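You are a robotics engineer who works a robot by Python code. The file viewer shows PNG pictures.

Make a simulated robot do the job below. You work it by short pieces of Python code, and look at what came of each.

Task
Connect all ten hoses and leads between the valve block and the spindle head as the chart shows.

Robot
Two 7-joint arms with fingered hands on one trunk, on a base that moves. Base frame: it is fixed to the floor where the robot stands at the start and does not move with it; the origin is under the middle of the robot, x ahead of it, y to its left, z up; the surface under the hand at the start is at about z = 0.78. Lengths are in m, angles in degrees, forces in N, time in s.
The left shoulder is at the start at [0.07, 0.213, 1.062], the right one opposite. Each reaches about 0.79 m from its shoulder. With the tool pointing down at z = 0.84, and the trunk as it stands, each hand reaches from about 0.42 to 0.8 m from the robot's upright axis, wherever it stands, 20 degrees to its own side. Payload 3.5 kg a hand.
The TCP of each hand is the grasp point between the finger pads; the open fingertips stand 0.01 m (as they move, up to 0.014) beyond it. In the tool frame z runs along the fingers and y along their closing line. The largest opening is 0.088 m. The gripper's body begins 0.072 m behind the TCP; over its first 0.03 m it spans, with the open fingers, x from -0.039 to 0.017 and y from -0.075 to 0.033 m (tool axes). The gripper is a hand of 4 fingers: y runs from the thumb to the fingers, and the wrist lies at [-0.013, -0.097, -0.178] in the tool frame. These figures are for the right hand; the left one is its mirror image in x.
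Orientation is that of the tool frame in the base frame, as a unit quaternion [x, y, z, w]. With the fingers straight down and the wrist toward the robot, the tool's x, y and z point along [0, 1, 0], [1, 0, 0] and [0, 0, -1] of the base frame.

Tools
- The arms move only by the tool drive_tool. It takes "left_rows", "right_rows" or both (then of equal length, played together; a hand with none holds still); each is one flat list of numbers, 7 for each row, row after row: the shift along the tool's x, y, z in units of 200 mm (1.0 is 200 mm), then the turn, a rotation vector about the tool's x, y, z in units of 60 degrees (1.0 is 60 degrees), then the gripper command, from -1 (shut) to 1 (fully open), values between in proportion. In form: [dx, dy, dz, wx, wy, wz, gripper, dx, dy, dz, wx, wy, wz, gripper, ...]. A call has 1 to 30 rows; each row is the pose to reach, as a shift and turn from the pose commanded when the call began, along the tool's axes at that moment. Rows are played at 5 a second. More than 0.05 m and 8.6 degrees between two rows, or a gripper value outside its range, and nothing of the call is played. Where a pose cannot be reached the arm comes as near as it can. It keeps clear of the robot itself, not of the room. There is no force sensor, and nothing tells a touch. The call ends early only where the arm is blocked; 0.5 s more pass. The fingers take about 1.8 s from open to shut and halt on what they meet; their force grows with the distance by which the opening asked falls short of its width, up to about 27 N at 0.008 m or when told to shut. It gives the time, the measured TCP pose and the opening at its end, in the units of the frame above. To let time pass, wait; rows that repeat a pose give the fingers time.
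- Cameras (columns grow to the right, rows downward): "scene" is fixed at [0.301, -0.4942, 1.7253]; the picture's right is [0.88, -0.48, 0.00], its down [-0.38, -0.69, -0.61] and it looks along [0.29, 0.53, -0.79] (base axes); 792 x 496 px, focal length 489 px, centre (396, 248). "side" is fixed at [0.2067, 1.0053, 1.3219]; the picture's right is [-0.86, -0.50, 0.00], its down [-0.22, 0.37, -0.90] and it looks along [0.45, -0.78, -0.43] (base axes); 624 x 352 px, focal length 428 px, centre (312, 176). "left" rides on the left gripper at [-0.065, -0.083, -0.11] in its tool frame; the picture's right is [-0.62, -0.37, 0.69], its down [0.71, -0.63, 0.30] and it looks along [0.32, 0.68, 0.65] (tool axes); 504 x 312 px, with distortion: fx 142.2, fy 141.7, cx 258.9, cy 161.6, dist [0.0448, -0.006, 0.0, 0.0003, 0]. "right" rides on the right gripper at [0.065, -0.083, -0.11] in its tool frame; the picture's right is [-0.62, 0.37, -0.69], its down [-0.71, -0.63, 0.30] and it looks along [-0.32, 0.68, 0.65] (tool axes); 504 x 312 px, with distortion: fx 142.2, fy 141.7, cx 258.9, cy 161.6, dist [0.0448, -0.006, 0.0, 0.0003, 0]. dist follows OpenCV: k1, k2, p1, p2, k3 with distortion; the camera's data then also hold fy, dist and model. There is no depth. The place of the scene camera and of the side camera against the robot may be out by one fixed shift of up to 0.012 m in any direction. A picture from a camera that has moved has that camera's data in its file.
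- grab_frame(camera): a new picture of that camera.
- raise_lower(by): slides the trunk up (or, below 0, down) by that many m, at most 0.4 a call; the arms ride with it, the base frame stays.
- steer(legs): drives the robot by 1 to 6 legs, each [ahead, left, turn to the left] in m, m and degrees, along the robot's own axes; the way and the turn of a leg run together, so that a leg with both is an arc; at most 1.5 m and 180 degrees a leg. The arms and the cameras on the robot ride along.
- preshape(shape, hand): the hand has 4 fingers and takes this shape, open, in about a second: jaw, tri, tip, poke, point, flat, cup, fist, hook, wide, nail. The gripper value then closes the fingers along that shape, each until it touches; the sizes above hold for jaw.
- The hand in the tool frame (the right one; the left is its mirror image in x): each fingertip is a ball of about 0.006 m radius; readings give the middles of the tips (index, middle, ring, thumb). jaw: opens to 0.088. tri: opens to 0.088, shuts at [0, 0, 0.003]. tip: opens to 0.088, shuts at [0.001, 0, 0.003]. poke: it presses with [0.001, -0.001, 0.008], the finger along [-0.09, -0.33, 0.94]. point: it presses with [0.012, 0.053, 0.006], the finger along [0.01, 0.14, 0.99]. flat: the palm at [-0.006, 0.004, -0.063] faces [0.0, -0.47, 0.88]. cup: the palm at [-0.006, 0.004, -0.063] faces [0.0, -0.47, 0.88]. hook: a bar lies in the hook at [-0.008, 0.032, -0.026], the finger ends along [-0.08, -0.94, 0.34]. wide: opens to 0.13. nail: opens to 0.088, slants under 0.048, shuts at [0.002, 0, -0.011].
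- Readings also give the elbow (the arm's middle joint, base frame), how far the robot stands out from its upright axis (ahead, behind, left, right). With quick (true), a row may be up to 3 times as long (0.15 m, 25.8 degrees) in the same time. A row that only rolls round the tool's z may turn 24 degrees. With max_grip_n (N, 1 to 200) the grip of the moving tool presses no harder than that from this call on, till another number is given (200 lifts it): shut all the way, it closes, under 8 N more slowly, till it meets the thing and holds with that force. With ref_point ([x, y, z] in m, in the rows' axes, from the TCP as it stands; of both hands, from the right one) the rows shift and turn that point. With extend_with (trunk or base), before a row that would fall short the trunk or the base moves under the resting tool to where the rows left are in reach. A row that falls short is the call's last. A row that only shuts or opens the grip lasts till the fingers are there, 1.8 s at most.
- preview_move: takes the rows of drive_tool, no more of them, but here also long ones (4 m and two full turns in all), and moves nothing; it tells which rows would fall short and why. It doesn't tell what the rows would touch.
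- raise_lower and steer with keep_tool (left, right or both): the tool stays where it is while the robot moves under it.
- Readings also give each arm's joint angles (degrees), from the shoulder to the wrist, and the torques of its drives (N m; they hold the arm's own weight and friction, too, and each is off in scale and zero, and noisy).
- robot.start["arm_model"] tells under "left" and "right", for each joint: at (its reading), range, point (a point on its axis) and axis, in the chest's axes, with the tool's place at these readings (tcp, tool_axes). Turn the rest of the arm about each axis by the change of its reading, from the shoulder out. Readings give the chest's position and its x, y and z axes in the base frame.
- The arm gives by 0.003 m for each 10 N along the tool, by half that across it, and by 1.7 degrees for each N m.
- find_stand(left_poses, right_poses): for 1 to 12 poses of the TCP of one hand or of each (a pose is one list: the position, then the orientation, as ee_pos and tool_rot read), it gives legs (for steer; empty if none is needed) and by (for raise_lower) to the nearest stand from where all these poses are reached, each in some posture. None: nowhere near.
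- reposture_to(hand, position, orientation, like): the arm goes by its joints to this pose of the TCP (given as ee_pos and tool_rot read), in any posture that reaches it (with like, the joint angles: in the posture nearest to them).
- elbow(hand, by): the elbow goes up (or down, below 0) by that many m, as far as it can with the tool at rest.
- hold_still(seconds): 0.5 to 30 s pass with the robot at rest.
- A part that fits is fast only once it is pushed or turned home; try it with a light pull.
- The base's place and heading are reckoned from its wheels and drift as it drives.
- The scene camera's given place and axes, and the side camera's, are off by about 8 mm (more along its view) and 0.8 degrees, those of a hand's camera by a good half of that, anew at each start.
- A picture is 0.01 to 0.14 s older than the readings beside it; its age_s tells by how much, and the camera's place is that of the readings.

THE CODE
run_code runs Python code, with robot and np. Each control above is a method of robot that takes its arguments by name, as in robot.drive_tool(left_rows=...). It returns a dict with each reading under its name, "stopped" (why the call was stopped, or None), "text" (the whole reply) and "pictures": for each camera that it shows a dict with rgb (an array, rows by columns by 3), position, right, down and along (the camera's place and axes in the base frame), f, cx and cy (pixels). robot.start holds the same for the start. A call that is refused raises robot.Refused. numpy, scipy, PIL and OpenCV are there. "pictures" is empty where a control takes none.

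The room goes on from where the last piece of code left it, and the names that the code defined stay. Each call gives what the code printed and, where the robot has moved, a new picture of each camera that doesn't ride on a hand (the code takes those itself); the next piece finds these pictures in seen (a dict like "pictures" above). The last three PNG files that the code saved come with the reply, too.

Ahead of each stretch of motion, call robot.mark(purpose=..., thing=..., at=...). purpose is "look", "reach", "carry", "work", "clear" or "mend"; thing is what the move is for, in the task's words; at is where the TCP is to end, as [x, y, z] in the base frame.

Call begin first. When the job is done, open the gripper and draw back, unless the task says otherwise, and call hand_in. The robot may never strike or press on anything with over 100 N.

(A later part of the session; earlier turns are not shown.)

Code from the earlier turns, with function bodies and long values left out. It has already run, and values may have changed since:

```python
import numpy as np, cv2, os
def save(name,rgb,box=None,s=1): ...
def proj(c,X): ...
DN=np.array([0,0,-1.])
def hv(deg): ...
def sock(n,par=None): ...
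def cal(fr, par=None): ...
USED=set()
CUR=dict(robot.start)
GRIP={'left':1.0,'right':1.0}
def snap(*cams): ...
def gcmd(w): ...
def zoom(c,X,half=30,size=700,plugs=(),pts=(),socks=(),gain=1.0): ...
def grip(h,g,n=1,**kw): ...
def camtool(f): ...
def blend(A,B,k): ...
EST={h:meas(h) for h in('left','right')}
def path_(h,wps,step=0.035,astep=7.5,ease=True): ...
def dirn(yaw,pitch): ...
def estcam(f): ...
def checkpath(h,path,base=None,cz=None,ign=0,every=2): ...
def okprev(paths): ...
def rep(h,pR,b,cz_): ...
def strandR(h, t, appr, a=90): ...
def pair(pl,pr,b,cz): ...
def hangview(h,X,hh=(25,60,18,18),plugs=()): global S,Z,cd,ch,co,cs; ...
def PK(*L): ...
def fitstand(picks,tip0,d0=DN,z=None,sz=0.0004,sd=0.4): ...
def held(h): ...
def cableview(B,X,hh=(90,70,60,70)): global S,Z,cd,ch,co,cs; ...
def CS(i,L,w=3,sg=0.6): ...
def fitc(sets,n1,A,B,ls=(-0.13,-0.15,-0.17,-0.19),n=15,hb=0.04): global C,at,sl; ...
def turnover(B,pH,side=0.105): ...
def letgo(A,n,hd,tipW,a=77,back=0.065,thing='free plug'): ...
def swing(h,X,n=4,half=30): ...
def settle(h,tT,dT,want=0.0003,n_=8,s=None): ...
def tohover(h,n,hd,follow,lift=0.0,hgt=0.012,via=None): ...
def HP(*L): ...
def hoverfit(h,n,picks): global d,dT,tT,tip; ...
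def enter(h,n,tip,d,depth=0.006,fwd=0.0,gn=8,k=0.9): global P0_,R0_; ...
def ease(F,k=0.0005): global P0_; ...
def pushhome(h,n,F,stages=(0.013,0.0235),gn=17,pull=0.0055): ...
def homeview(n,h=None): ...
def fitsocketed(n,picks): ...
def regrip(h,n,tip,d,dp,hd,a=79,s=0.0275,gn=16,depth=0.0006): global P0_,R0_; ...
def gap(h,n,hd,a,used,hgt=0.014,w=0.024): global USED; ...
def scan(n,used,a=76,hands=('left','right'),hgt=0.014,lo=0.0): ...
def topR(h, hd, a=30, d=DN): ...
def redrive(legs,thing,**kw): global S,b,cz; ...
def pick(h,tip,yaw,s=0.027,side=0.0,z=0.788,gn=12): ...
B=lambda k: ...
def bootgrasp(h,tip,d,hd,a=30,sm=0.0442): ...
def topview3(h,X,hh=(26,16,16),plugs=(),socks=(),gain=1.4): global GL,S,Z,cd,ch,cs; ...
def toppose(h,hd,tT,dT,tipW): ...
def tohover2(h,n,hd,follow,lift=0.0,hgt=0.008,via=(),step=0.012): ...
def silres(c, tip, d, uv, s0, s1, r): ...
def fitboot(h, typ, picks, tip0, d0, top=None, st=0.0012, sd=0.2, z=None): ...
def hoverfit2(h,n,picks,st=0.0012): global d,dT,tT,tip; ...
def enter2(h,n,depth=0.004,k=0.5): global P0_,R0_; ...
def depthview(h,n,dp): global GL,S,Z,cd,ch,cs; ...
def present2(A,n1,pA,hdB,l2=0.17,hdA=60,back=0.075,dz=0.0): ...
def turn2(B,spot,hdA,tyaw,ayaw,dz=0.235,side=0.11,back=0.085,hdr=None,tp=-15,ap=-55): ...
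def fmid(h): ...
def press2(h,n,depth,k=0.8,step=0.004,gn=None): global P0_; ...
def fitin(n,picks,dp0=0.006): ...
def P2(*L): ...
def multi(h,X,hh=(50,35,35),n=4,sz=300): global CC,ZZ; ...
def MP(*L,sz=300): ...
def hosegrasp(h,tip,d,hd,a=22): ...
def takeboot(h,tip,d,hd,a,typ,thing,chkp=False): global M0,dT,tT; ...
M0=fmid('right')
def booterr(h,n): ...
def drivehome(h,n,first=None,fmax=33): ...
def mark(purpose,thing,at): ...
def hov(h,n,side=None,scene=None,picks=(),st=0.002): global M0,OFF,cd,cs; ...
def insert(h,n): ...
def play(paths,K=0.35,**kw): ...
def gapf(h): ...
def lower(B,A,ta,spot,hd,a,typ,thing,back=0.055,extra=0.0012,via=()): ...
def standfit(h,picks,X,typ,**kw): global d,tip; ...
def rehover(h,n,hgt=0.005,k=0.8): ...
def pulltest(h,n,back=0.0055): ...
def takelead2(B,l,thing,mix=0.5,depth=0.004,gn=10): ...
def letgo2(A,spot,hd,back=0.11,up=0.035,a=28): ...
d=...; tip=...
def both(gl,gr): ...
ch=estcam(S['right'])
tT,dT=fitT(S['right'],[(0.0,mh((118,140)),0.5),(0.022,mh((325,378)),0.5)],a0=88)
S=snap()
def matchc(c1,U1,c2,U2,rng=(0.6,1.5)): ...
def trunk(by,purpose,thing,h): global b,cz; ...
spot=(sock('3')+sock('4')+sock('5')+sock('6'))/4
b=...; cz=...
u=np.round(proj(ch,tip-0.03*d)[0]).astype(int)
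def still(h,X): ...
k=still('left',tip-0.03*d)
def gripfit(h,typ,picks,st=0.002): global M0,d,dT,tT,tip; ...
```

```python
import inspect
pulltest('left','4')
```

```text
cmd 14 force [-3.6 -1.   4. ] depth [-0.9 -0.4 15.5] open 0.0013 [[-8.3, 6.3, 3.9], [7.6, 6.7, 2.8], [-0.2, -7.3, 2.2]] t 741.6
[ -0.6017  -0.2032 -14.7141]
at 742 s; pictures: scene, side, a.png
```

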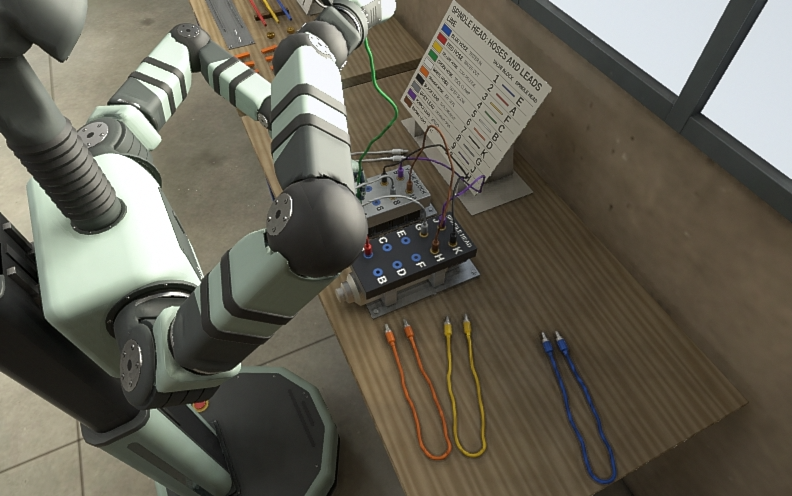

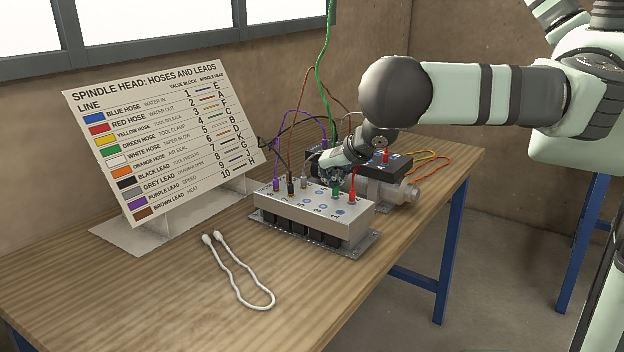

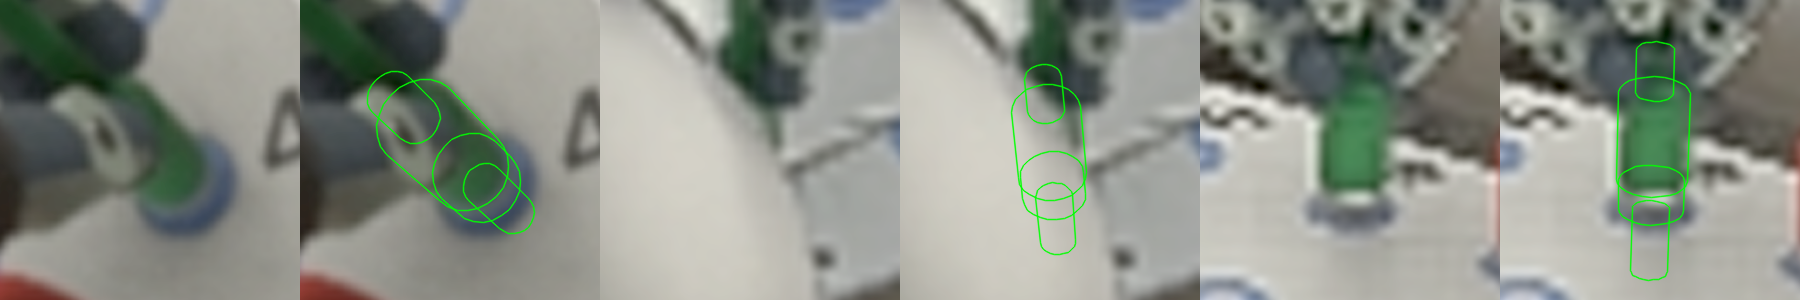

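```python
USED.add('4')
print({n:sock(n).round(3).tolist() for n in ['1','2','3','4','5','6','A','B','C','D','E','F']})
print(EST['left'][0],EST['right'][0],b,cz)
g0=GRIP['left']; GRIP['left']=gcmd(0.024)
P,X,pre=present2('right','4', sock('4')+[0.025,-0.265,0.435], -82, l2=0.21, back=0.09)
GRIP['left']=g0
print(X,pre,okprev(P))
```

```text
{'1': [0.562, 0.282, 0.86], '2': [0.559, 0.233, 0.86], '3': [0.606, 0.279, 0.86], '4': [0.602, 0.229, 0.86], '5': [0.65, 0.276, 0.86], '6': [0.646, 0.226, 0.86], 'A': [0.547, 0.073, 0.896], 'B': [0.543, 0.023, 0.896], 'C': [0.591, 0.07, 0.896], 'D': [0.587, 0.02, 0.896], 'E': [0.635, 0.067, 0.896], 'F': [0.631, 0.017, 0.896]}
[0.5993 0.2301 0.9019] [0.6325 0.206  1.39  ] (np.float64(0.11030291975936568), np.float64(0.0750154620096042), np.float64(0.011201542850721002)) 1.162
left rows 14 min margin 0 ikerr 0.037 closest -0.002 ('th1', '2', 0)
right rows 13 min margin 15 ikerr 0.000 closest 0.293 ('ringA', 'chart', 6)
0 [0.598 0.24  0.906] [0.632 0.206 1.39 ] d 0.487 L m18 e0.000 R m32 e0.000 gap 0.256 j5/th1
5 [0.564 0.243 1.012] [0.632 0.126 1.373] d 0.385 L m2 e0.000 R m31 e0.000 gap 0.261 cam/flange
10 [0.558 0.167 1.117] [ 0.628 -0.015  1.309] d 0.274 L m0 e0.037 R m16 e0.000 gap 0.232 cam/th1
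13 [0.575 0.116 1.142] [ 0.627 -0.036  1.295] d 0.222 L m0 e0.001 R m0 e0.056 gap 0.189 idx/th
left hand would fall short: row 8, 9, 10, 11, 12, 13, 14 (row 8: joint 4 at its end (1 is at the shoulder); short by 0.026 m and 4.0 degrees; another posture of the arm reaches the last pose; with extend_with the robot looks for a place from which the rows are in reach)
left fingertips at the last pose, as now bent (base frame): [[0.583, 0.11, 1.148], [0.582, 0.118, 1.136], [0.545, 0.16, 1.144], [0.57, 0.109, 1.139]]
right fingertips at the last pose, as now bent (base frame): [[0.636, -0.039, 1.304], [0.636, -0.039, 1.288], [0.597, -0.084, 1.277], [0.617, -0.03, 1.296]]
[0.6195 0.0481 1.103 ] [0.5753 0.1161 1.142 ] False
at 742 s; pictures: scene, side
```

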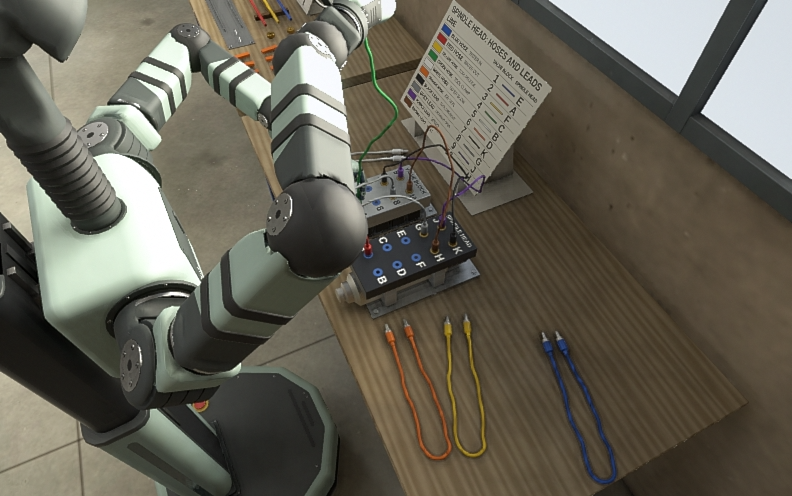

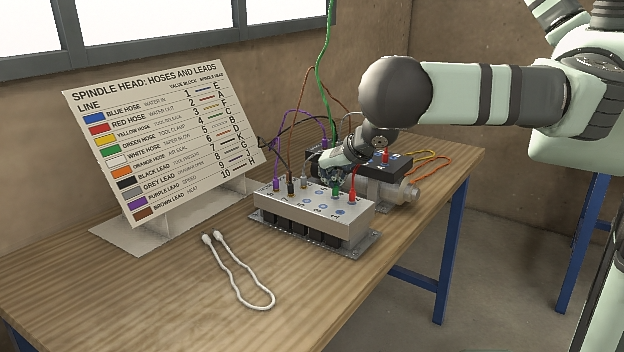

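```python
import io,contextlib
spot=np.mean([sock(k) for k in 'CDEF'],0); print(spot)
for dx,dy,dz_,l2,back in [(0.08,-0.255,0.43,0.21,0.08),(0.12,-0.245,0.425,0.21,0.08),(0.15,-0.24,0.42,0.21,0.08),(0.12,-0.22,0.445,0.21,0.08)]:
    GRIP['left']=gcmd(0.024)
    print('---',dx,dy,dz_,np.linalg.norm([dx,dy,dz_-0.04]))
    P,X,pre=present2('right','4', sock('4')+[dx,dy,dz_], -82, l2=l2, back=back)
    GRIP['left']=g0
    print(X,pre,okprev(P))
RH=strandR('left',dirn(-145,-20),dirn(-55,-50)); pH=spot-0.05*hv(-145)+[0,0,0.26]; print(pH,rep('left',(pH,RH),b,cz))
for hd in (70,80,88): print(hd,rep('right',bootgrasp('right',spot,DN,hd,22,0.0492),b,cz),rep('right',bootgrasp('right',sock('C')-[0,0,0.015],DN,hd,22,0.0492),b,cz))
```

```text
[0.611  0.0432 0.8964]
--- 0.08 -0.255 0.43 0.472784306000104
left rows 14 min margin 0 ikerr 0.000 closest -0.002 ('th1', '2', 0)
right rows 13 min margin 26 ikerr 0.000 closest 0.256 ('mid', 'chart', 12)
0 [0.598 0.24  0.906] [0.632 0.206 1.39 ] d 0.487 L m18 e0.000 R m32 e0.000 gap 0.256 j5/th1
5 [0.576 0.241 1.015] [0.65  0.129 1.371] d 0.381 L m5 e0.000 R m31 e0.000 gap 0.253 cam/flange
10 [0.589 0.161 1.115] [ 0.678 -0.006  1.305] d 0.269 L m2 e0.000 R m27 e0.000 gap 0.224 cam/th2
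13 [0.617 0.114 1.136] [ 0.682 -0.026  1.29 ] d 0.218 L m10 e0.000 R m25 e0.000 gap 0.185 idx/th
[0.6569 0.0556 1.0985] [0.6172 0.1141 1.1359] True
--- 0.12 -0.245 0.425 0.47185802949616107
left rows 14 min margin 1 ikerr 0.000 closest -0.002 ('th1', '2', 0)
right rows 14 min margin 34 ikerr 0.000 closest 0.222 ('mid', 'chart', 13)
0 [0.598 0.24  0.906] [0.632 0.206 1.39 ] d 0.487 L m18 e0.000 R m32 e0.000 gap 0.256 j5/th1
5 [0.575 0.24  1.018] [0.66  0.14  1.373] d 0.378 L m5 e0.000 R m31 e0.000 gap 0.244 cam/flange
10 [0.604 0.161 1.116] [0.709 0.018 1.311] d 0.264 L m6 e0.000 R m29 e0.000 gap 0.210 cam/flange
13 [0.644 0.12  1.134] [ 0.722 -0.016  1.285] d 0.218 L m16 e0.000 R m28 e0.000 gap 0.181 cam/flange
[0.684  0.0627 1.0944] [0.6444 0.1201 1.1337] True
--- 0.15 -0.24 0.42 0.47381430961928533
left rows 15 min margin 2 ikerr 0.000 closest -0.002 ('th1', '2', 0)
right rows 14 min margin 34 ikerr 0.000 closest 0.199 ('mid', 'chart', 13)
0 [0.598 0.24  0.906] [0.632 0.206 1.39 ] d 0.487 L m18 e0.000 R m32 e0.000 gap 0.256 j5/th1
5 [0.576 0.242 1.012] [0.669 0.141 1.372] d 0.385 L m6 e0.000 R m31 e0.000 gap 0.248 cam/flange
10 [0.601 0.172 1.109] [0.735 0.022 1.307] d 0.282 L m7 e0.000 R m30 e0.000 gap 0.222 cam/flange
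14 [0.665 0.122 1.132] [ 0.752 -0.011  1.28 ] d 0.218 L m22 e0.000 R m30 e0.000 gap 0.176 cam/flange
[0.7045 0.066  1.0909] [0.6651 0.1224 1.1319] True
--- 0.12 -0.22 0.445 0.4762614828012024
left rows 14 min margin 1 ikerr 0.000 closest -0.002 ('th1', '2', 0)
right rows 13 min margin 34 ikerr 0.000 closest 0.222 ('mid', 'chart', 12)
0 [0.598 0.24  0.906] [0.632 0.206 1.39 ] d 0.487 L m18 e0.000 R m32 e0.000 gap 0.256 j5/th1
5 [0.576 0.244 1.019] [0.663 0.141 1.374] d 0.379 L m5 e0.000 R m31 e0.000 gap 0.247 cam/flange
10 [0.602 0.176 1.125] [0.715 0.026 1.317] d 0.268 L m5 e0.000 R m29 e0.000 gap 0.216 cam/flange
13 [0.644 0.137 1.146] [0.722 0.009 1.305] d 0.219 L m15 e0.000 R m29 e0.000 gap 0.180 cam/flange
[0.6847 0.0785 1.1108] [0.644  0.1374 1.1465] True
[0.6519 0.0719 1.1564] m28 0.170 th/G
70 m26 0.024 idx2/H m25 -0.008 th2/A
80 m25 0.025 idx2/H m24 -0.002 th2/A
88 m26 0.028 idx1/G m24 0.003 th2/A
at 742 s; pictures: scene, side
```

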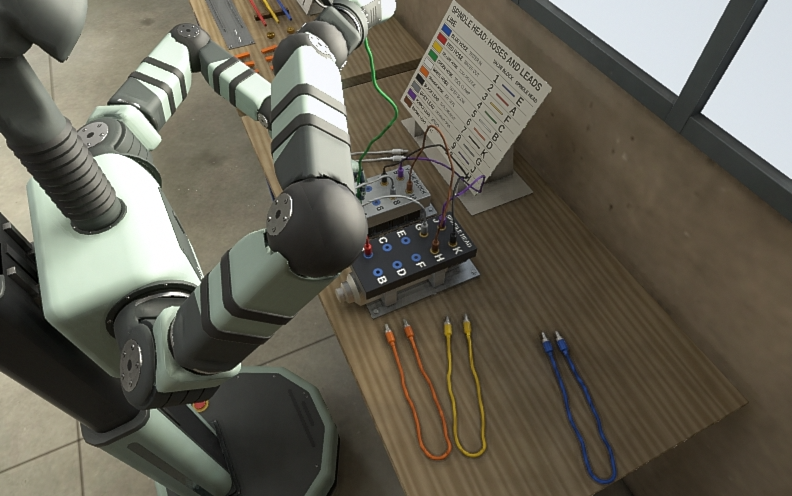

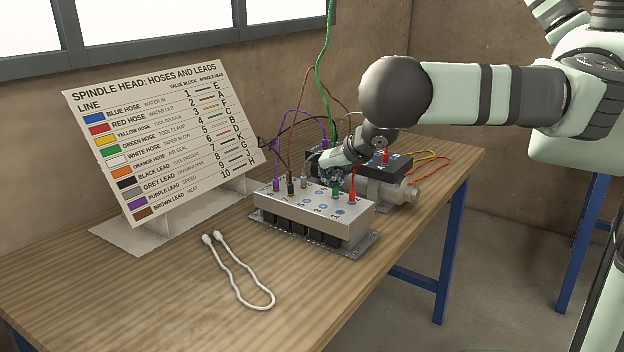

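```python
mark('clear','green hose plug in socket 4',EST['left'][0]); grip('left',gcmd(0.024))
P,X,pre=present2('right','4', sock('4')+[0.11,-0.245,0.43], -82, l2=0.21, back=0.08)
if okprev(P):
    mark('reach','green hose, free end',pre); play(P); print(gapf('right')); cableview('left',X)
```

```text
left open 0.0222 tips [[-0.0066, 0.0179, 0.0042], [0.0001, -0.0195, 0.0036]] t 742.9
left rows 14 min margin 1 ikerr 0.000 closest -0.002 ('th1', '2', 0)
right rows 13 min margin 33 ikerr 0.000 closest 0.231 ('mid', 'chart', 12)
0 [0.598 0.24  0.906] [0.632 0.206 1.39 ] d 0.487 L m18 e0.000 R m32 e0.000 gap 0.256 j5/th1
5 [0.576 0.241 1.018] [0.66  0.132 1.371] d 0.379 L m5 e0.000 R m31 e0.000 gap 0.249 cam/flange
10 [0.599 0.163 1.118] [0.706 0.003 1.304] d 0.268 L m5 e0.000 R m28 e0.000 gap 0.220 cam/flange
13 [0.638 0.12  1.137] [ 0.712 -0.016  1.29 ] d 0.218 L m14 e0.000 R m28 e0.000 gap 0.183 cam/flange
right at [ 0.7126 -0.0158  1.2906] err mm [ 0.2 -0.2  0.1] deg [-0.2 -0.1  0.2] open 0.0067 q [132  49  67 112  18  29  31] t 747.1
left at [0.638  0.1201 1.1371] err mm [ 0.4 -0.1  0.2] deg [-0.1  0.  -0.1] open 0.0435 q [121  39  78 129  60  44  48] t 747.1
22.7
at 748 s; pictures: scene, side, a.png
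```

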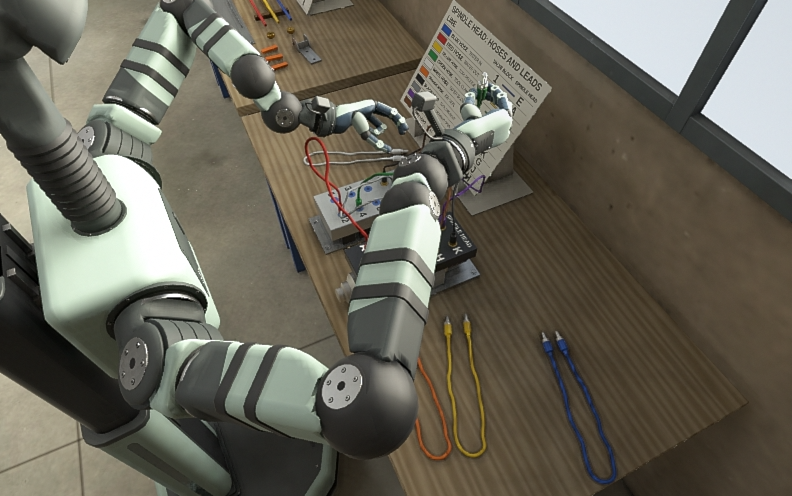

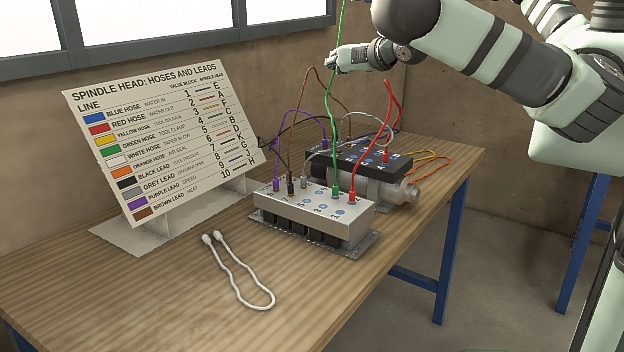

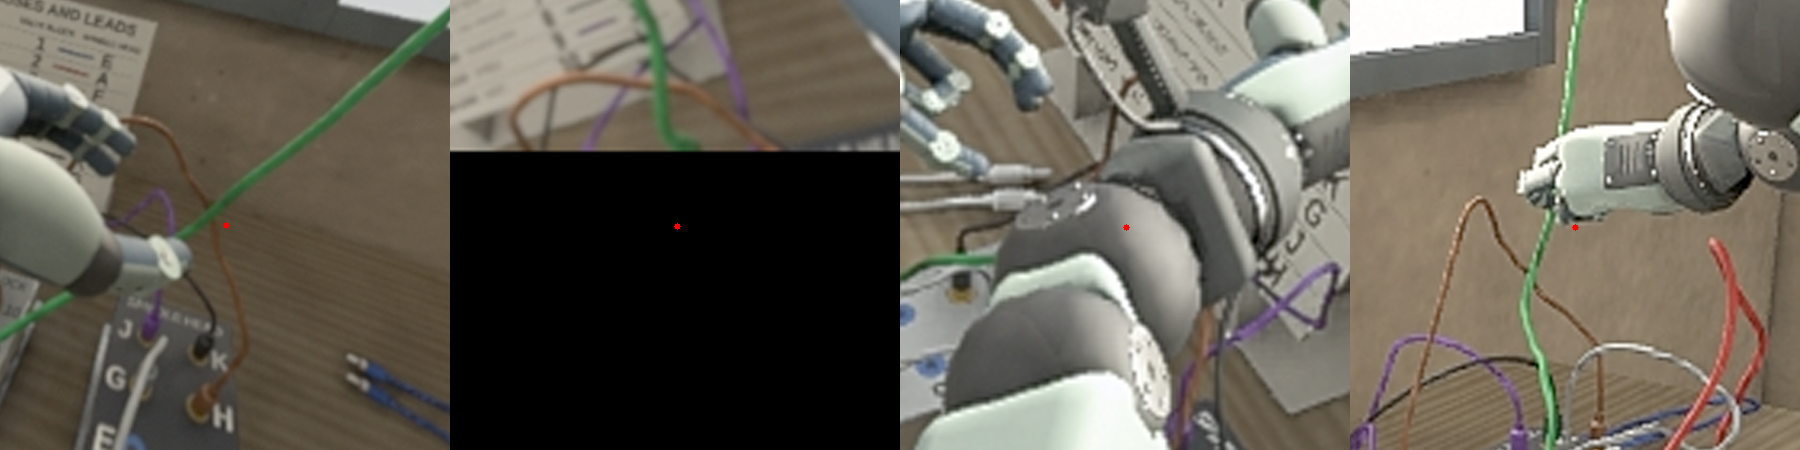

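```python
fitc([CS(0,[(5,335),(60,302),(200,226),(240,188),(300,145),(350,100),(400,55),(440,20)]),CS(1,[(642,5),(655,40),(660,90),(666,130)]),CS(2,[(908,271),(950,262),(985,259)]),CS(3,[(1579,10),(1570,70),(1564,118),(1547,222),(1535,260),(1526,305),(1540,350),(1550,400)])],'4','right','left',n=13)
```

```text
cable res [-0.1 -0.1 -1.7 -0.1  0.1 -0.7  0.4 -0.5  0.7 -0.6  0.2  0.7  0.4 -0.1  0.2  0.5  0.3  0.7 -0.   2.   0.8 -0.2 -0.1]
length 0.48640390180033416
-0.13 [0.706  0.0325 1.1483] [ 0.12 -0.45  0.88] tool [-62.2  12.1  92. ] [-1.   -0.07 -0.04] sd [ 0.1 -0.9 -1. ]
-0.15 [0.7035 0.0427 1.1311] [ 0.12 -0.53  0.84] tool [-42.1  14.1  91.6] [-0.99 -0.11  0.04] sd [ 0.1 -0.8 -1.1]
-0.17 [0.7017 0.0523 1.1137] [ 0.05 -0.4   0.91] tool [-22.3  16.3  92. ] [-0.99 -0.1  -0.12] sd [ 0.2 -0.8 -0.8]
-0.19 [0.7017 0.0586 1.095 ] [-0.04 -0.28  0.96] tool [-3.1 18.2 96.4] [-0.96 -0.11 -0.27] sd [ 0.4 -0.4 -1.3]
at 748 s; pictures: a.png
```

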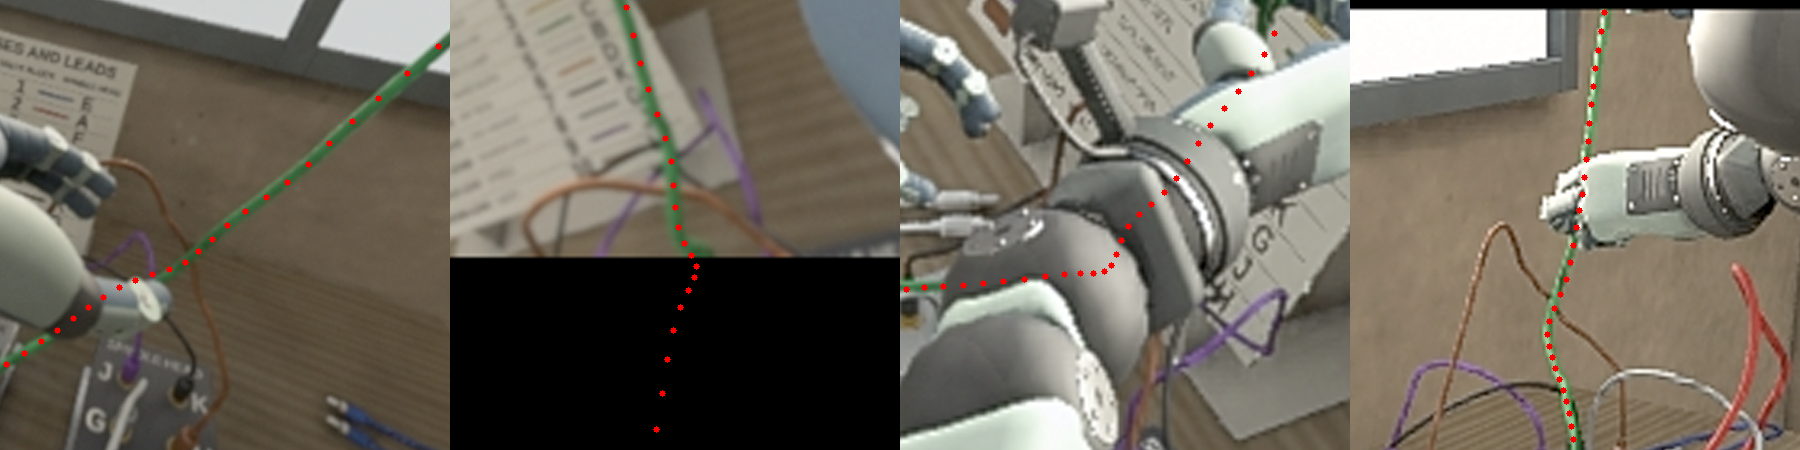

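```python
takelead2('left',-0.19,'green hose, free end')
P,pH=turn2('left',spot,88,-145,-55,dz=0.26,side=0.125,hdr=72,tp=-20,ap=-50); print(pH,okprev(P),np.linalg.norm(pH-sock('4')-[0,0,0.04]))
```

```text
L m31 e0.000 R m28 e0.000 gap 0.142 cam/flange
left at [0.7024 0.0584 1.0947] err mm [0.3 0.6 0. ] deg [ 0.3 -0.3  0.1] open 0.0279 q [106  31  72 113  22  55  17] t 754.2
left open 0.0 tips [[-0.009, 0.0029, 0.0045], [0.0006, -0.0088, 0.0038]] t 756.0
[[-0.009, 0.0029, 0.0045], [0.0068, 0.0049, 0.0047], [0.021, -0.0062, -0.0456], [0.0006, -0.0088, 0.0038]]
0 [0.701 0.058 1.096] [ 0.709 -0.017  1.286] d 0.204 L m30 e0.000 R m28 e0.000 gap 0.141 cam/th2
3 [0.691 0.061 1.108] [ 0.686 -0.023  1.26 ] d 0.173 L m28 e0.000 R m24 e0.000 gap 0.137 cam/th2
6 [0.681 0.064 1.121] [ 0.659 -0.029  1.227] d 0.143 L m27 e0.000 R m16 e0.000 gap 0.105 idx2/th
9 [0.67  0.067 1.134] [ 0.633 -0.034  1.193] d 0.122 L m27 e0.000 R m11 e0.000 gap 0.087 idx1/mid
12 [0.66  0.07  1.147] [ 0.608 -0.037  1.159] d 0.119 L m28 e0.000 R m8 e0.000 gap 0.082 idx1/idx
15 [0.652 0.072 1.156] [ 0.592 -0.038  1.136] d 0.127 L m28 e0.000 R m7 e0.000 gap 0.086 idx1/idx
[0.6519 0.0719 1.1564] True 0.3046157996516097
at 757 s; pictures: scene, side, a.png
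```

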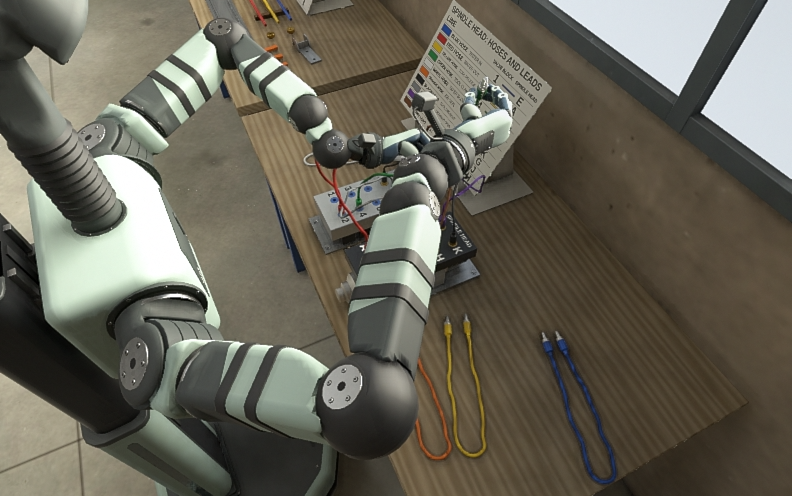

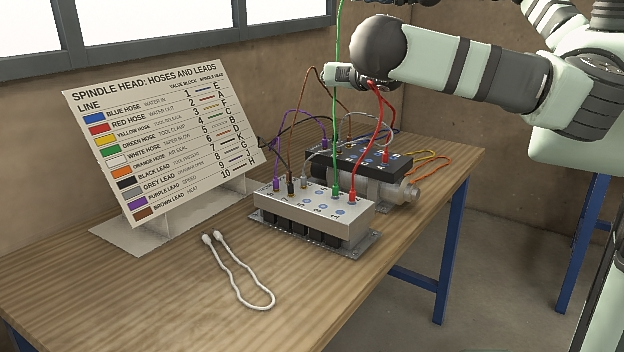

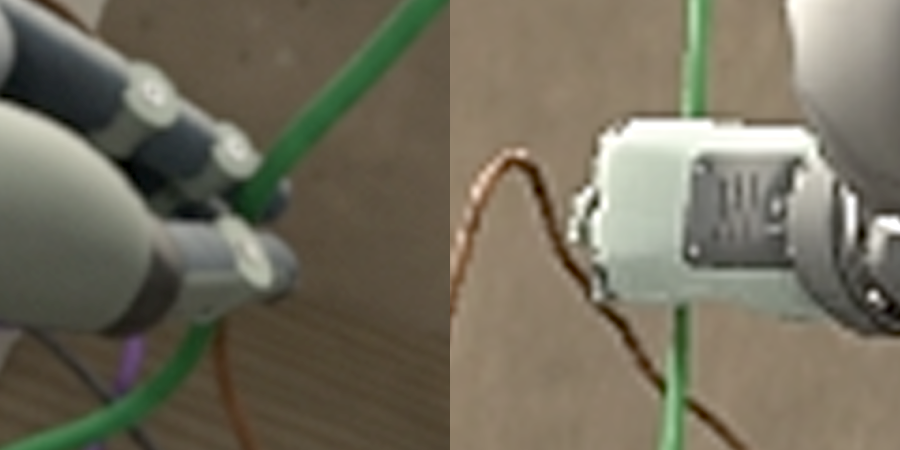

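```python
spot=0.5*(sock('C')+sock('E'))+[-0.001,-0.004,0]; print(spot)
P,pH=turn2('left',spot,88,-128,-42,dz=0.25,side=0.125,hdr=72,tp=-20,ap=-50); print(pH,okprev(P),np.linalg.norm(pH-sock('4')-[0,0,0.04]))
print(rep('right',bootgrasp('right',spot,DN,86,22,0.0492),b,cz))
for hd in (88,92,96): print(hd,rep('right',bootgrasp('right',spot,DN,hd,22,0.0492),b,cz),rep('right',bootgrasp('right',sock('C')-[0,0,0.015],DN,hd,22,0.0492),b,cz))
```

```text
[0.6117 0.0641 0.8964]
0 [0.7   0.059 1.096] [ 0.709 -0.016  1.286] d 0.204 L m30 e0.000 R m28 e0.000 gap 0.140 cam/th2
3 [0.688 0.069 1.107] [ 0.685 -0.017  1.253] d 0.170 L m27 e0.000 R m23 e0.000 gap 0.128 cam/th2
6 [0.675 0.079 1.119] [ 0.659 -0.018  1.216] d 0.138 L m23 e0.000 R m15 e0.000 gap 0.100 idx2/th
9 [0.661 0.089 1.13 ] [ 0.633 -0.017  1.178] d 0.120 L m21 e0.000 R m11 e0.000 gap 0.087 idx2/th
12 [0.648 0.099 1.142] [ 0.609 -0.015  1.141] d 0.121 L m18 e0.000 R m9 e0.000 gap 0.086 idx1/idx
14 [0.643 0.104 1.146] [ 0.6   -0.014  1.126] d 0.127 L m17 e0.000 R m8 e0.000 gap 0.090 idx1/idx
[0.6425 0.1035 1.1464] True 0.27920801976586446
m28 0.021 idx2/G
88 m28 0.021 idx2/G m24 0.003 th2/A
92 m28 0.020 idx2/G m25 0.005 th1/A
96 m29 0.021 idx2/G m25 0.007 th1/A
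at 761 s; pictures: scene, side
```

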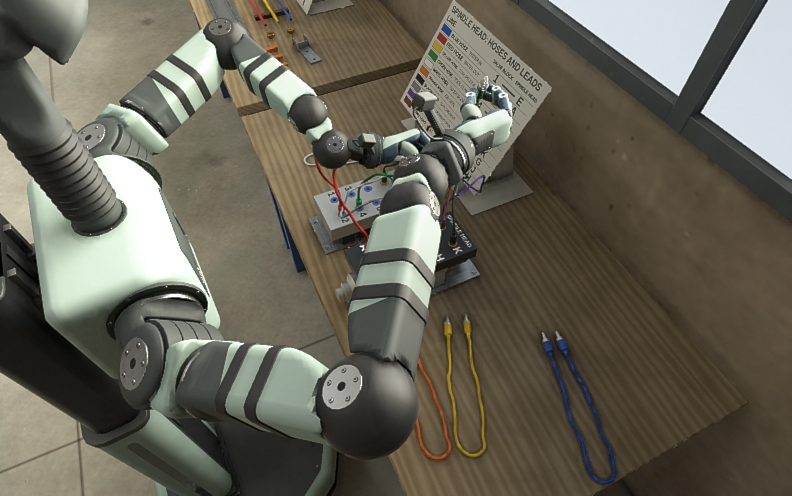

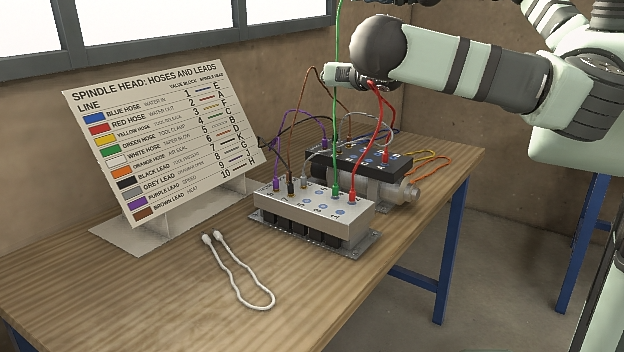

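```python
mark('carry','green hose, free end',pH); play(P); print(gapf('right'),CUR['left_fingertips'])
pa,pre=letgo2('right',spot,90); checkpath('right',pa); print(pre,okprev({'right':pa}))
f=snap('left','right'); save('a.png',np.hstack([f['left']['rgb'],f['right']['rgb']]))
```

```text
left at [0.6424 0.1035 1.1463] err mm [-0.2  0.  -0.2] deg [ 0.1 -0.1  0. ] open 0.0 q [139  38  48 127   5  36 -71] t 764.9
right at [ 0.6002 -0.0147  1.1258] err mm [ 0.5 -0.7 -0.6] deg [ 0.   0.1 -0.1] open 0.0 q [110  67  53 136 -22  30 -10] t 764.9
5.8 [[-0.0065, 0.0018, 0.0047], [0.0089, 0.0046, 0.0055], [0.0215, -0.0042, -0.0553], [0.0016, -0.0071, 0.0042]]
right rows 11 min margin 8 ikerr 0.000 closest 0.059 ('idx', 'H', 10)
[ 0.6117 -0.0473  0.9817] True
at 765 s; pictures: scene, side, a.png
```

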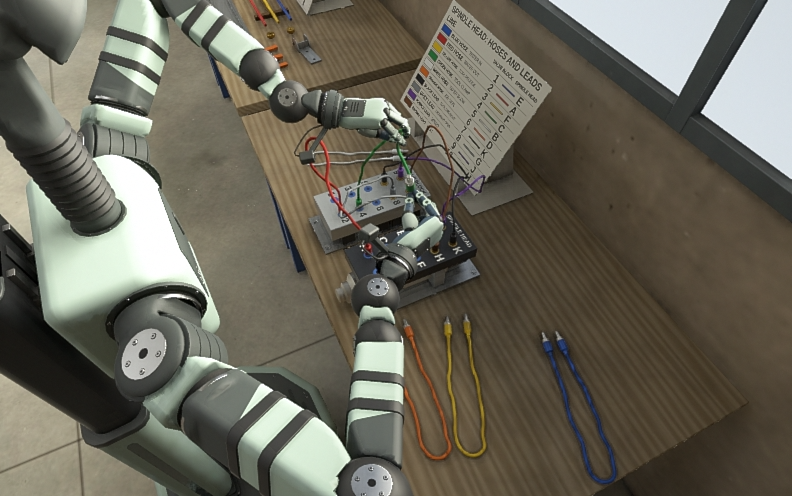

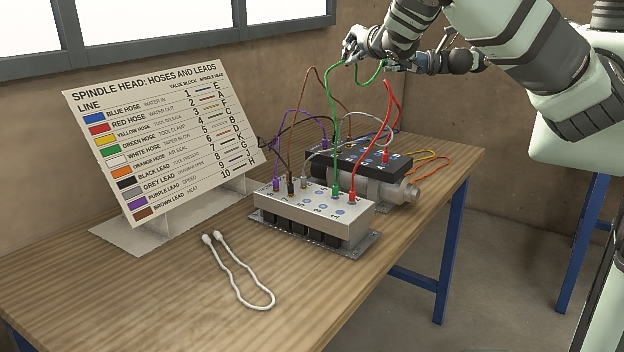

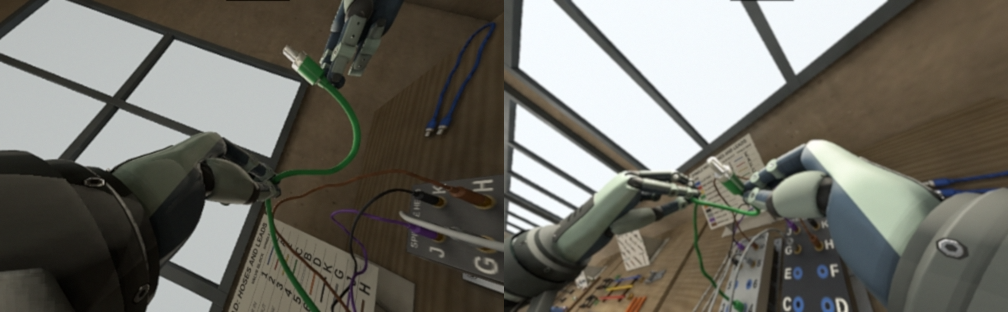

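```python
mark('reach','green hose plug for socket C',pre); grip('right',gcmd(0.03)); play({'right':pa})
Xh=spot+[0,0,0.045]; multi('right',Xh)
```

```text
right open 0.0335 tips [[0.0072, 0.0206, 0.003], [-0.0002, -0.0246, 0.0016]] t 766.5
right at [ 0.6113 -0.0467  0.9823] err mm [-0.5  0.6  0.6] deg [ 0.1 -0.3 -0.3] open 0.032 q [122  50  53 122  33  16 -15] t 769.2
at 772 s; pictures: scene, side, a.png
```

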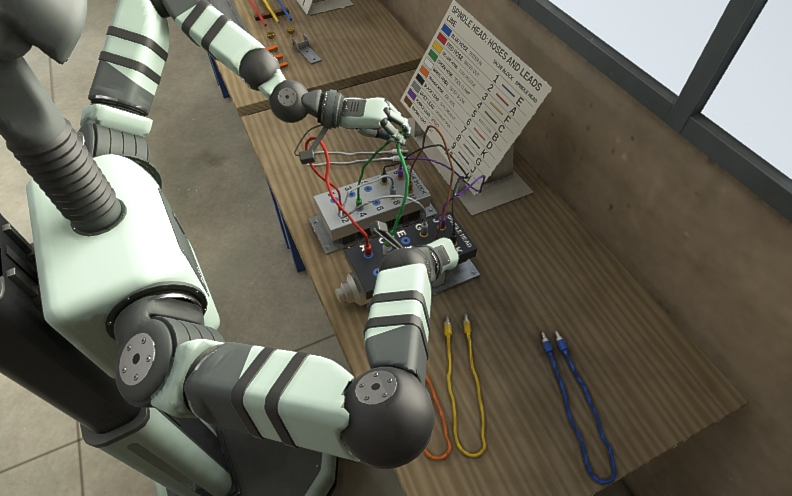

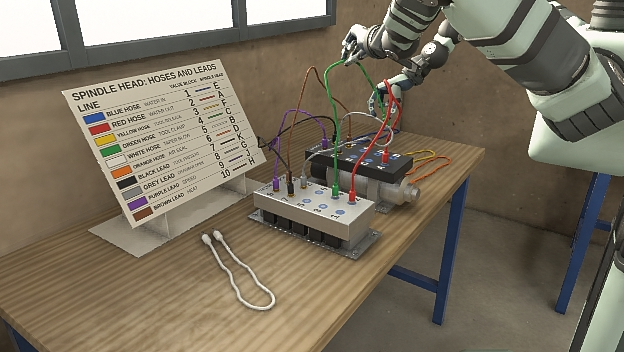

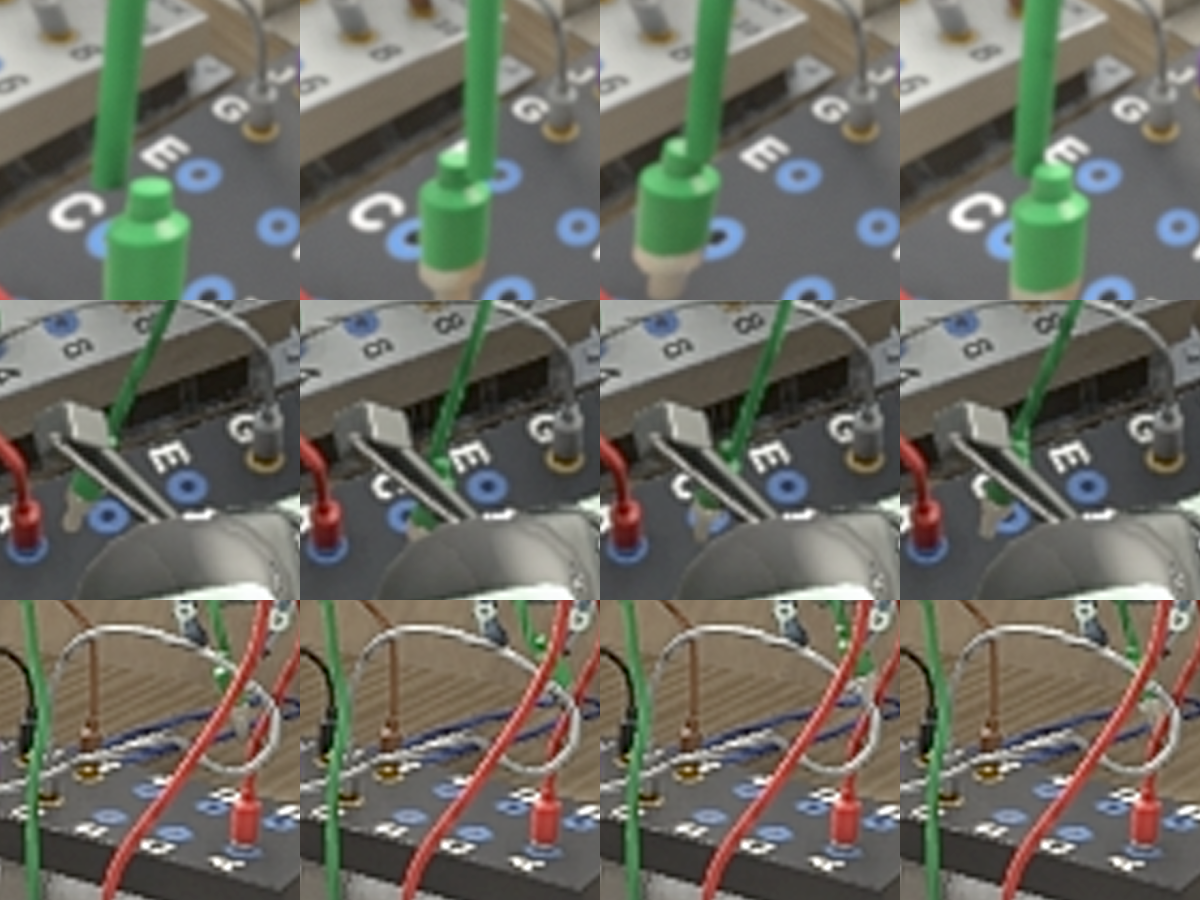

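```python
Xh=np.array([0.572,0.035,0.955]); multi('right',Xh,hh=(60,35,35))
```

```text
at 776 s; pictures: a.png
```

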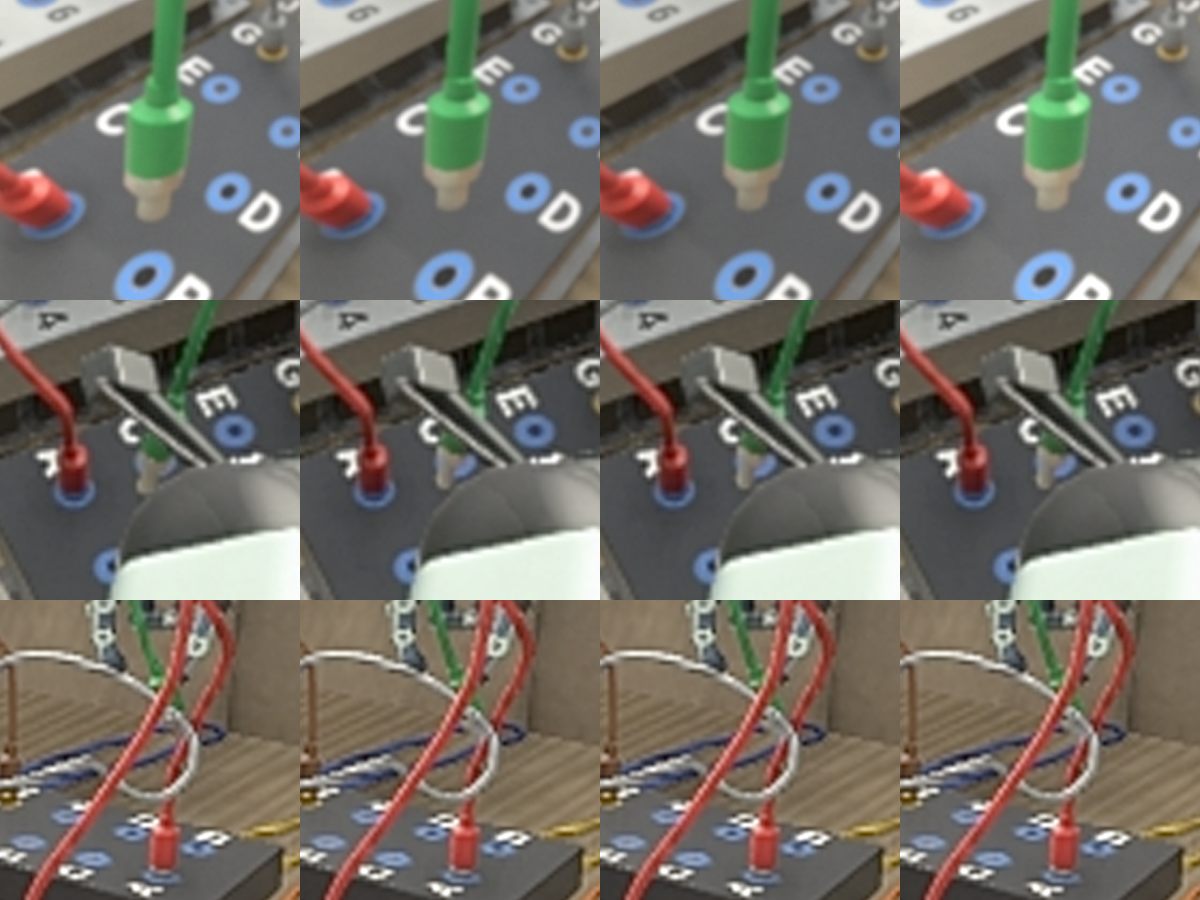

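```python
ta,da=fitstand(MP((0,0,150,204,0.7),(0,0.043,160,104,0.7),(0,0.022,154,163,1.0),(1,0,144,484,0.5),(1,0.05,177,405,0.8),(2,0.048,160,686,0.8)),Xh)
print(EST['left'][0]-ta)
```

```text
res [ 0.   0.1 -0.3  0.2  1.4  0.5 -2.4 -1.7  1.6 -1.4 -1.1 -1.2 -1.6] sd mm [0.5 0.9 1.5] deg [1.  1.6] tip [0.5577 0.0211 0.9525] d [-0.399 -0.098 -0.912] lean 24
[0.0847 0.0824 0.1939]
at 776 s; pictures: none, as the robot has not moved
```

```python
pg,Rg=bootgrasp('right',ta,da,90,22,0.0492); pre=pg-0.045*hv(90)+[0,0,0.008]; print(pg,rep('right',(pg,Rg),b,cz),pair(EST['left'],(pg,Rg),b,cz)[0])
pa=path_('right',[(pre,Rg,gcmd(0.028))],step=0.02); checkpath('right',pa); print(okprev({'right':pa}))
f0=snap('right'); c_prev=estcam(f0['right']); Zp=zoom(c_prev,ta-0.025*da,35,450,gain=1.4); save('a.png',Zp[0])
```

```text
[0.5796 0.0253 1.0024] m31 0.053 th/A L m17 e0.000 R m31 e0.000 gap 0.044 palm1/cam
right rows 6 min margin 24 ikerr 0.000 closest 0.058 ('idx1', 'H', 2)
True
at 776 s; pictures: scene, side, a.png
```

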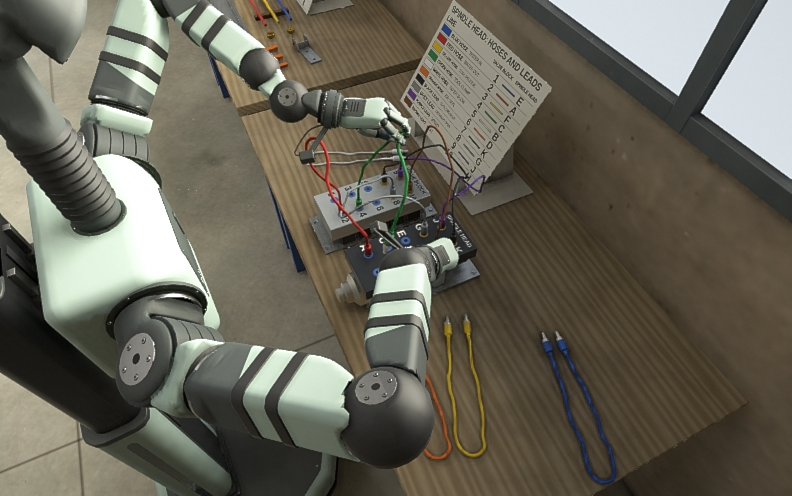

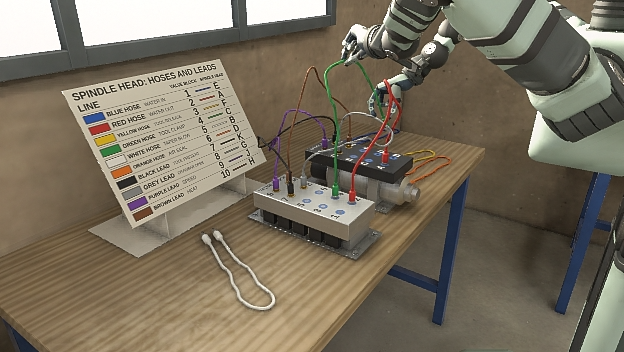

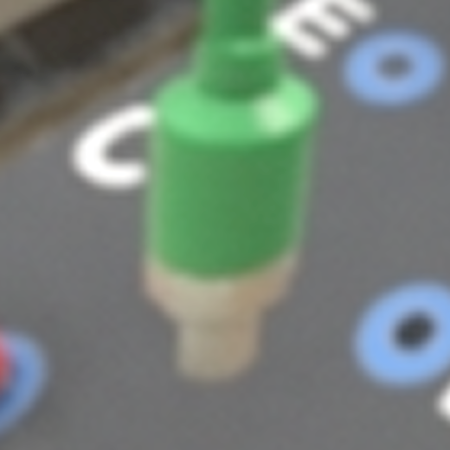

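```python
mark('reach','green hose plug for socket C',pre); play({'right':pa}); hangview('right',ta-0.025*da,hh=(38,50,20,20))
```

```text
right at [ 0.5801 -0.0192  1.0094] err mm [ 0.5  0.4 -1. ] deg [ 0.2  0.  -0. ] open 0.0285 q [130  31  56 108  51 -17  -3] t 777.6
loc right ['3', '5', '6', 'B', 'C', 'E', 'F'] shift mm [ 0.6  0.7 -0.4] deg [ 0.03 -0.03 -0.01] rms px 0.12
at 779 s; pictures: scene, side, a.png
```

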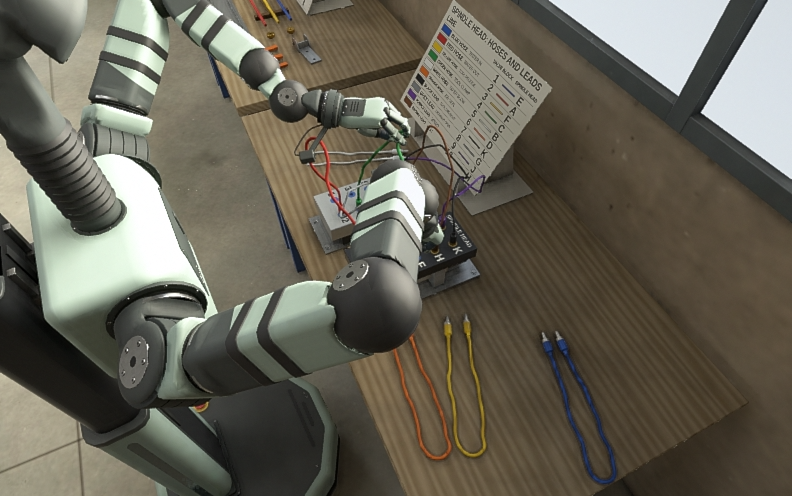

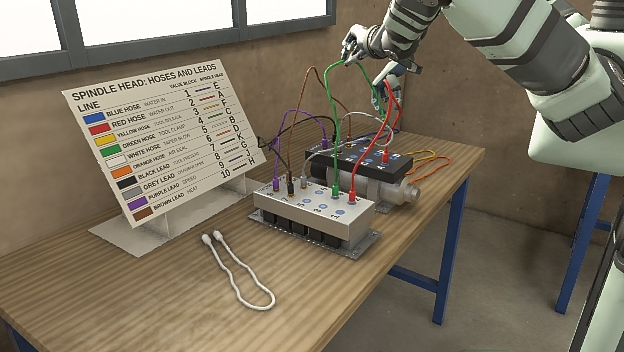

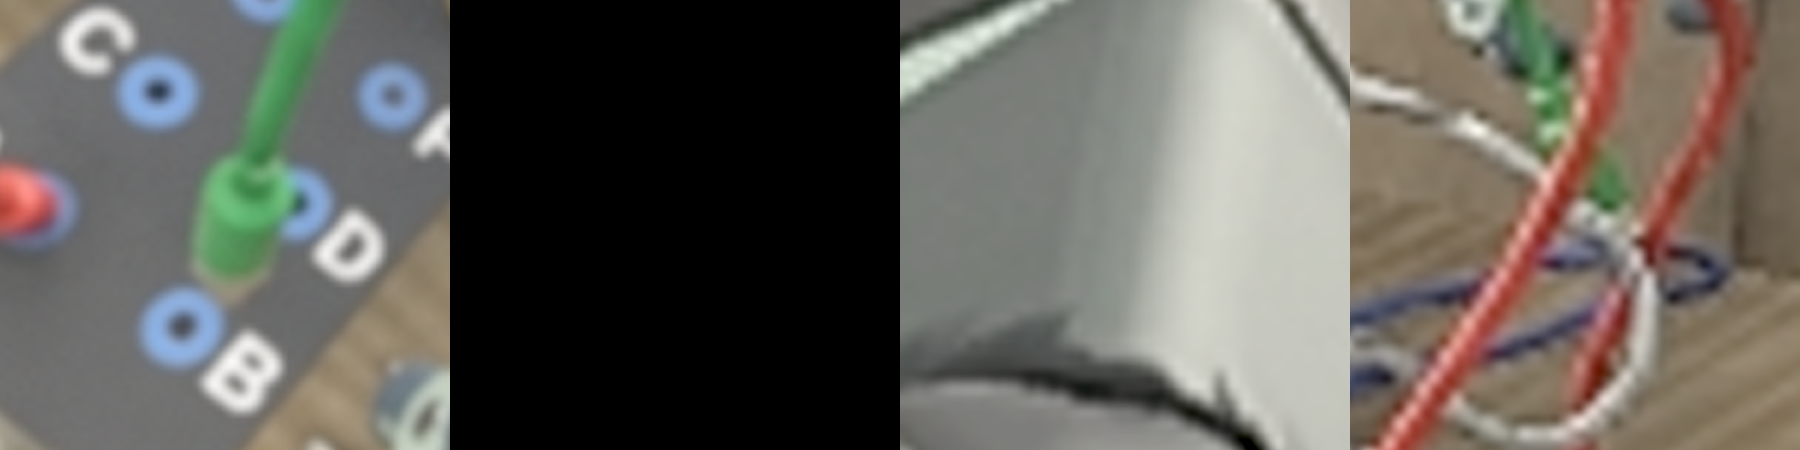

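```python
pk=PK((0,0.043,250,190,0.5),(0,0.022,234,248,0.6),(0,0,222,291,0.7),(3,None,1604,200,0.5),(3,0.045,1556,132,0.8))+[(c_prev,s,Zp[1]((x,y)),sg) for s,x,y,sg in [(0.043,237,107,0.6),(0.022,222,246,0.6),(0,216,364,0.6)]]
tip,d=fitstand(pk,ta,da)
f=snap('right','side'); cc=[(ch,32),(c_prev,35),(ch|{'rgb':f['right']['rgb']},32),(cal(f['side']),20)]
save('b.png',np.hstack([zoom(c,tip-0.025*d,k,400,gain=1.4,plugs=[(tip,d,'hose')])[0] for c,k in cc])); print(still('right',tip-0.03*d))
```

```text
res [ 0.  -0.3  1.1 -0.3 -0.4 -0.8  0.4  2.1  0.6 -1.2 -0.3 -0.3  1.  -0.9 -0.1  0.9] sd mm [0.4 0.5 0.8] deg [0.8 0.8] tip [0.5567 0.0182 0.9579] d [-0.394 -0.115 -0.912] lean 24
0.9705893648258862
at 779 s; pictures: b.png
```

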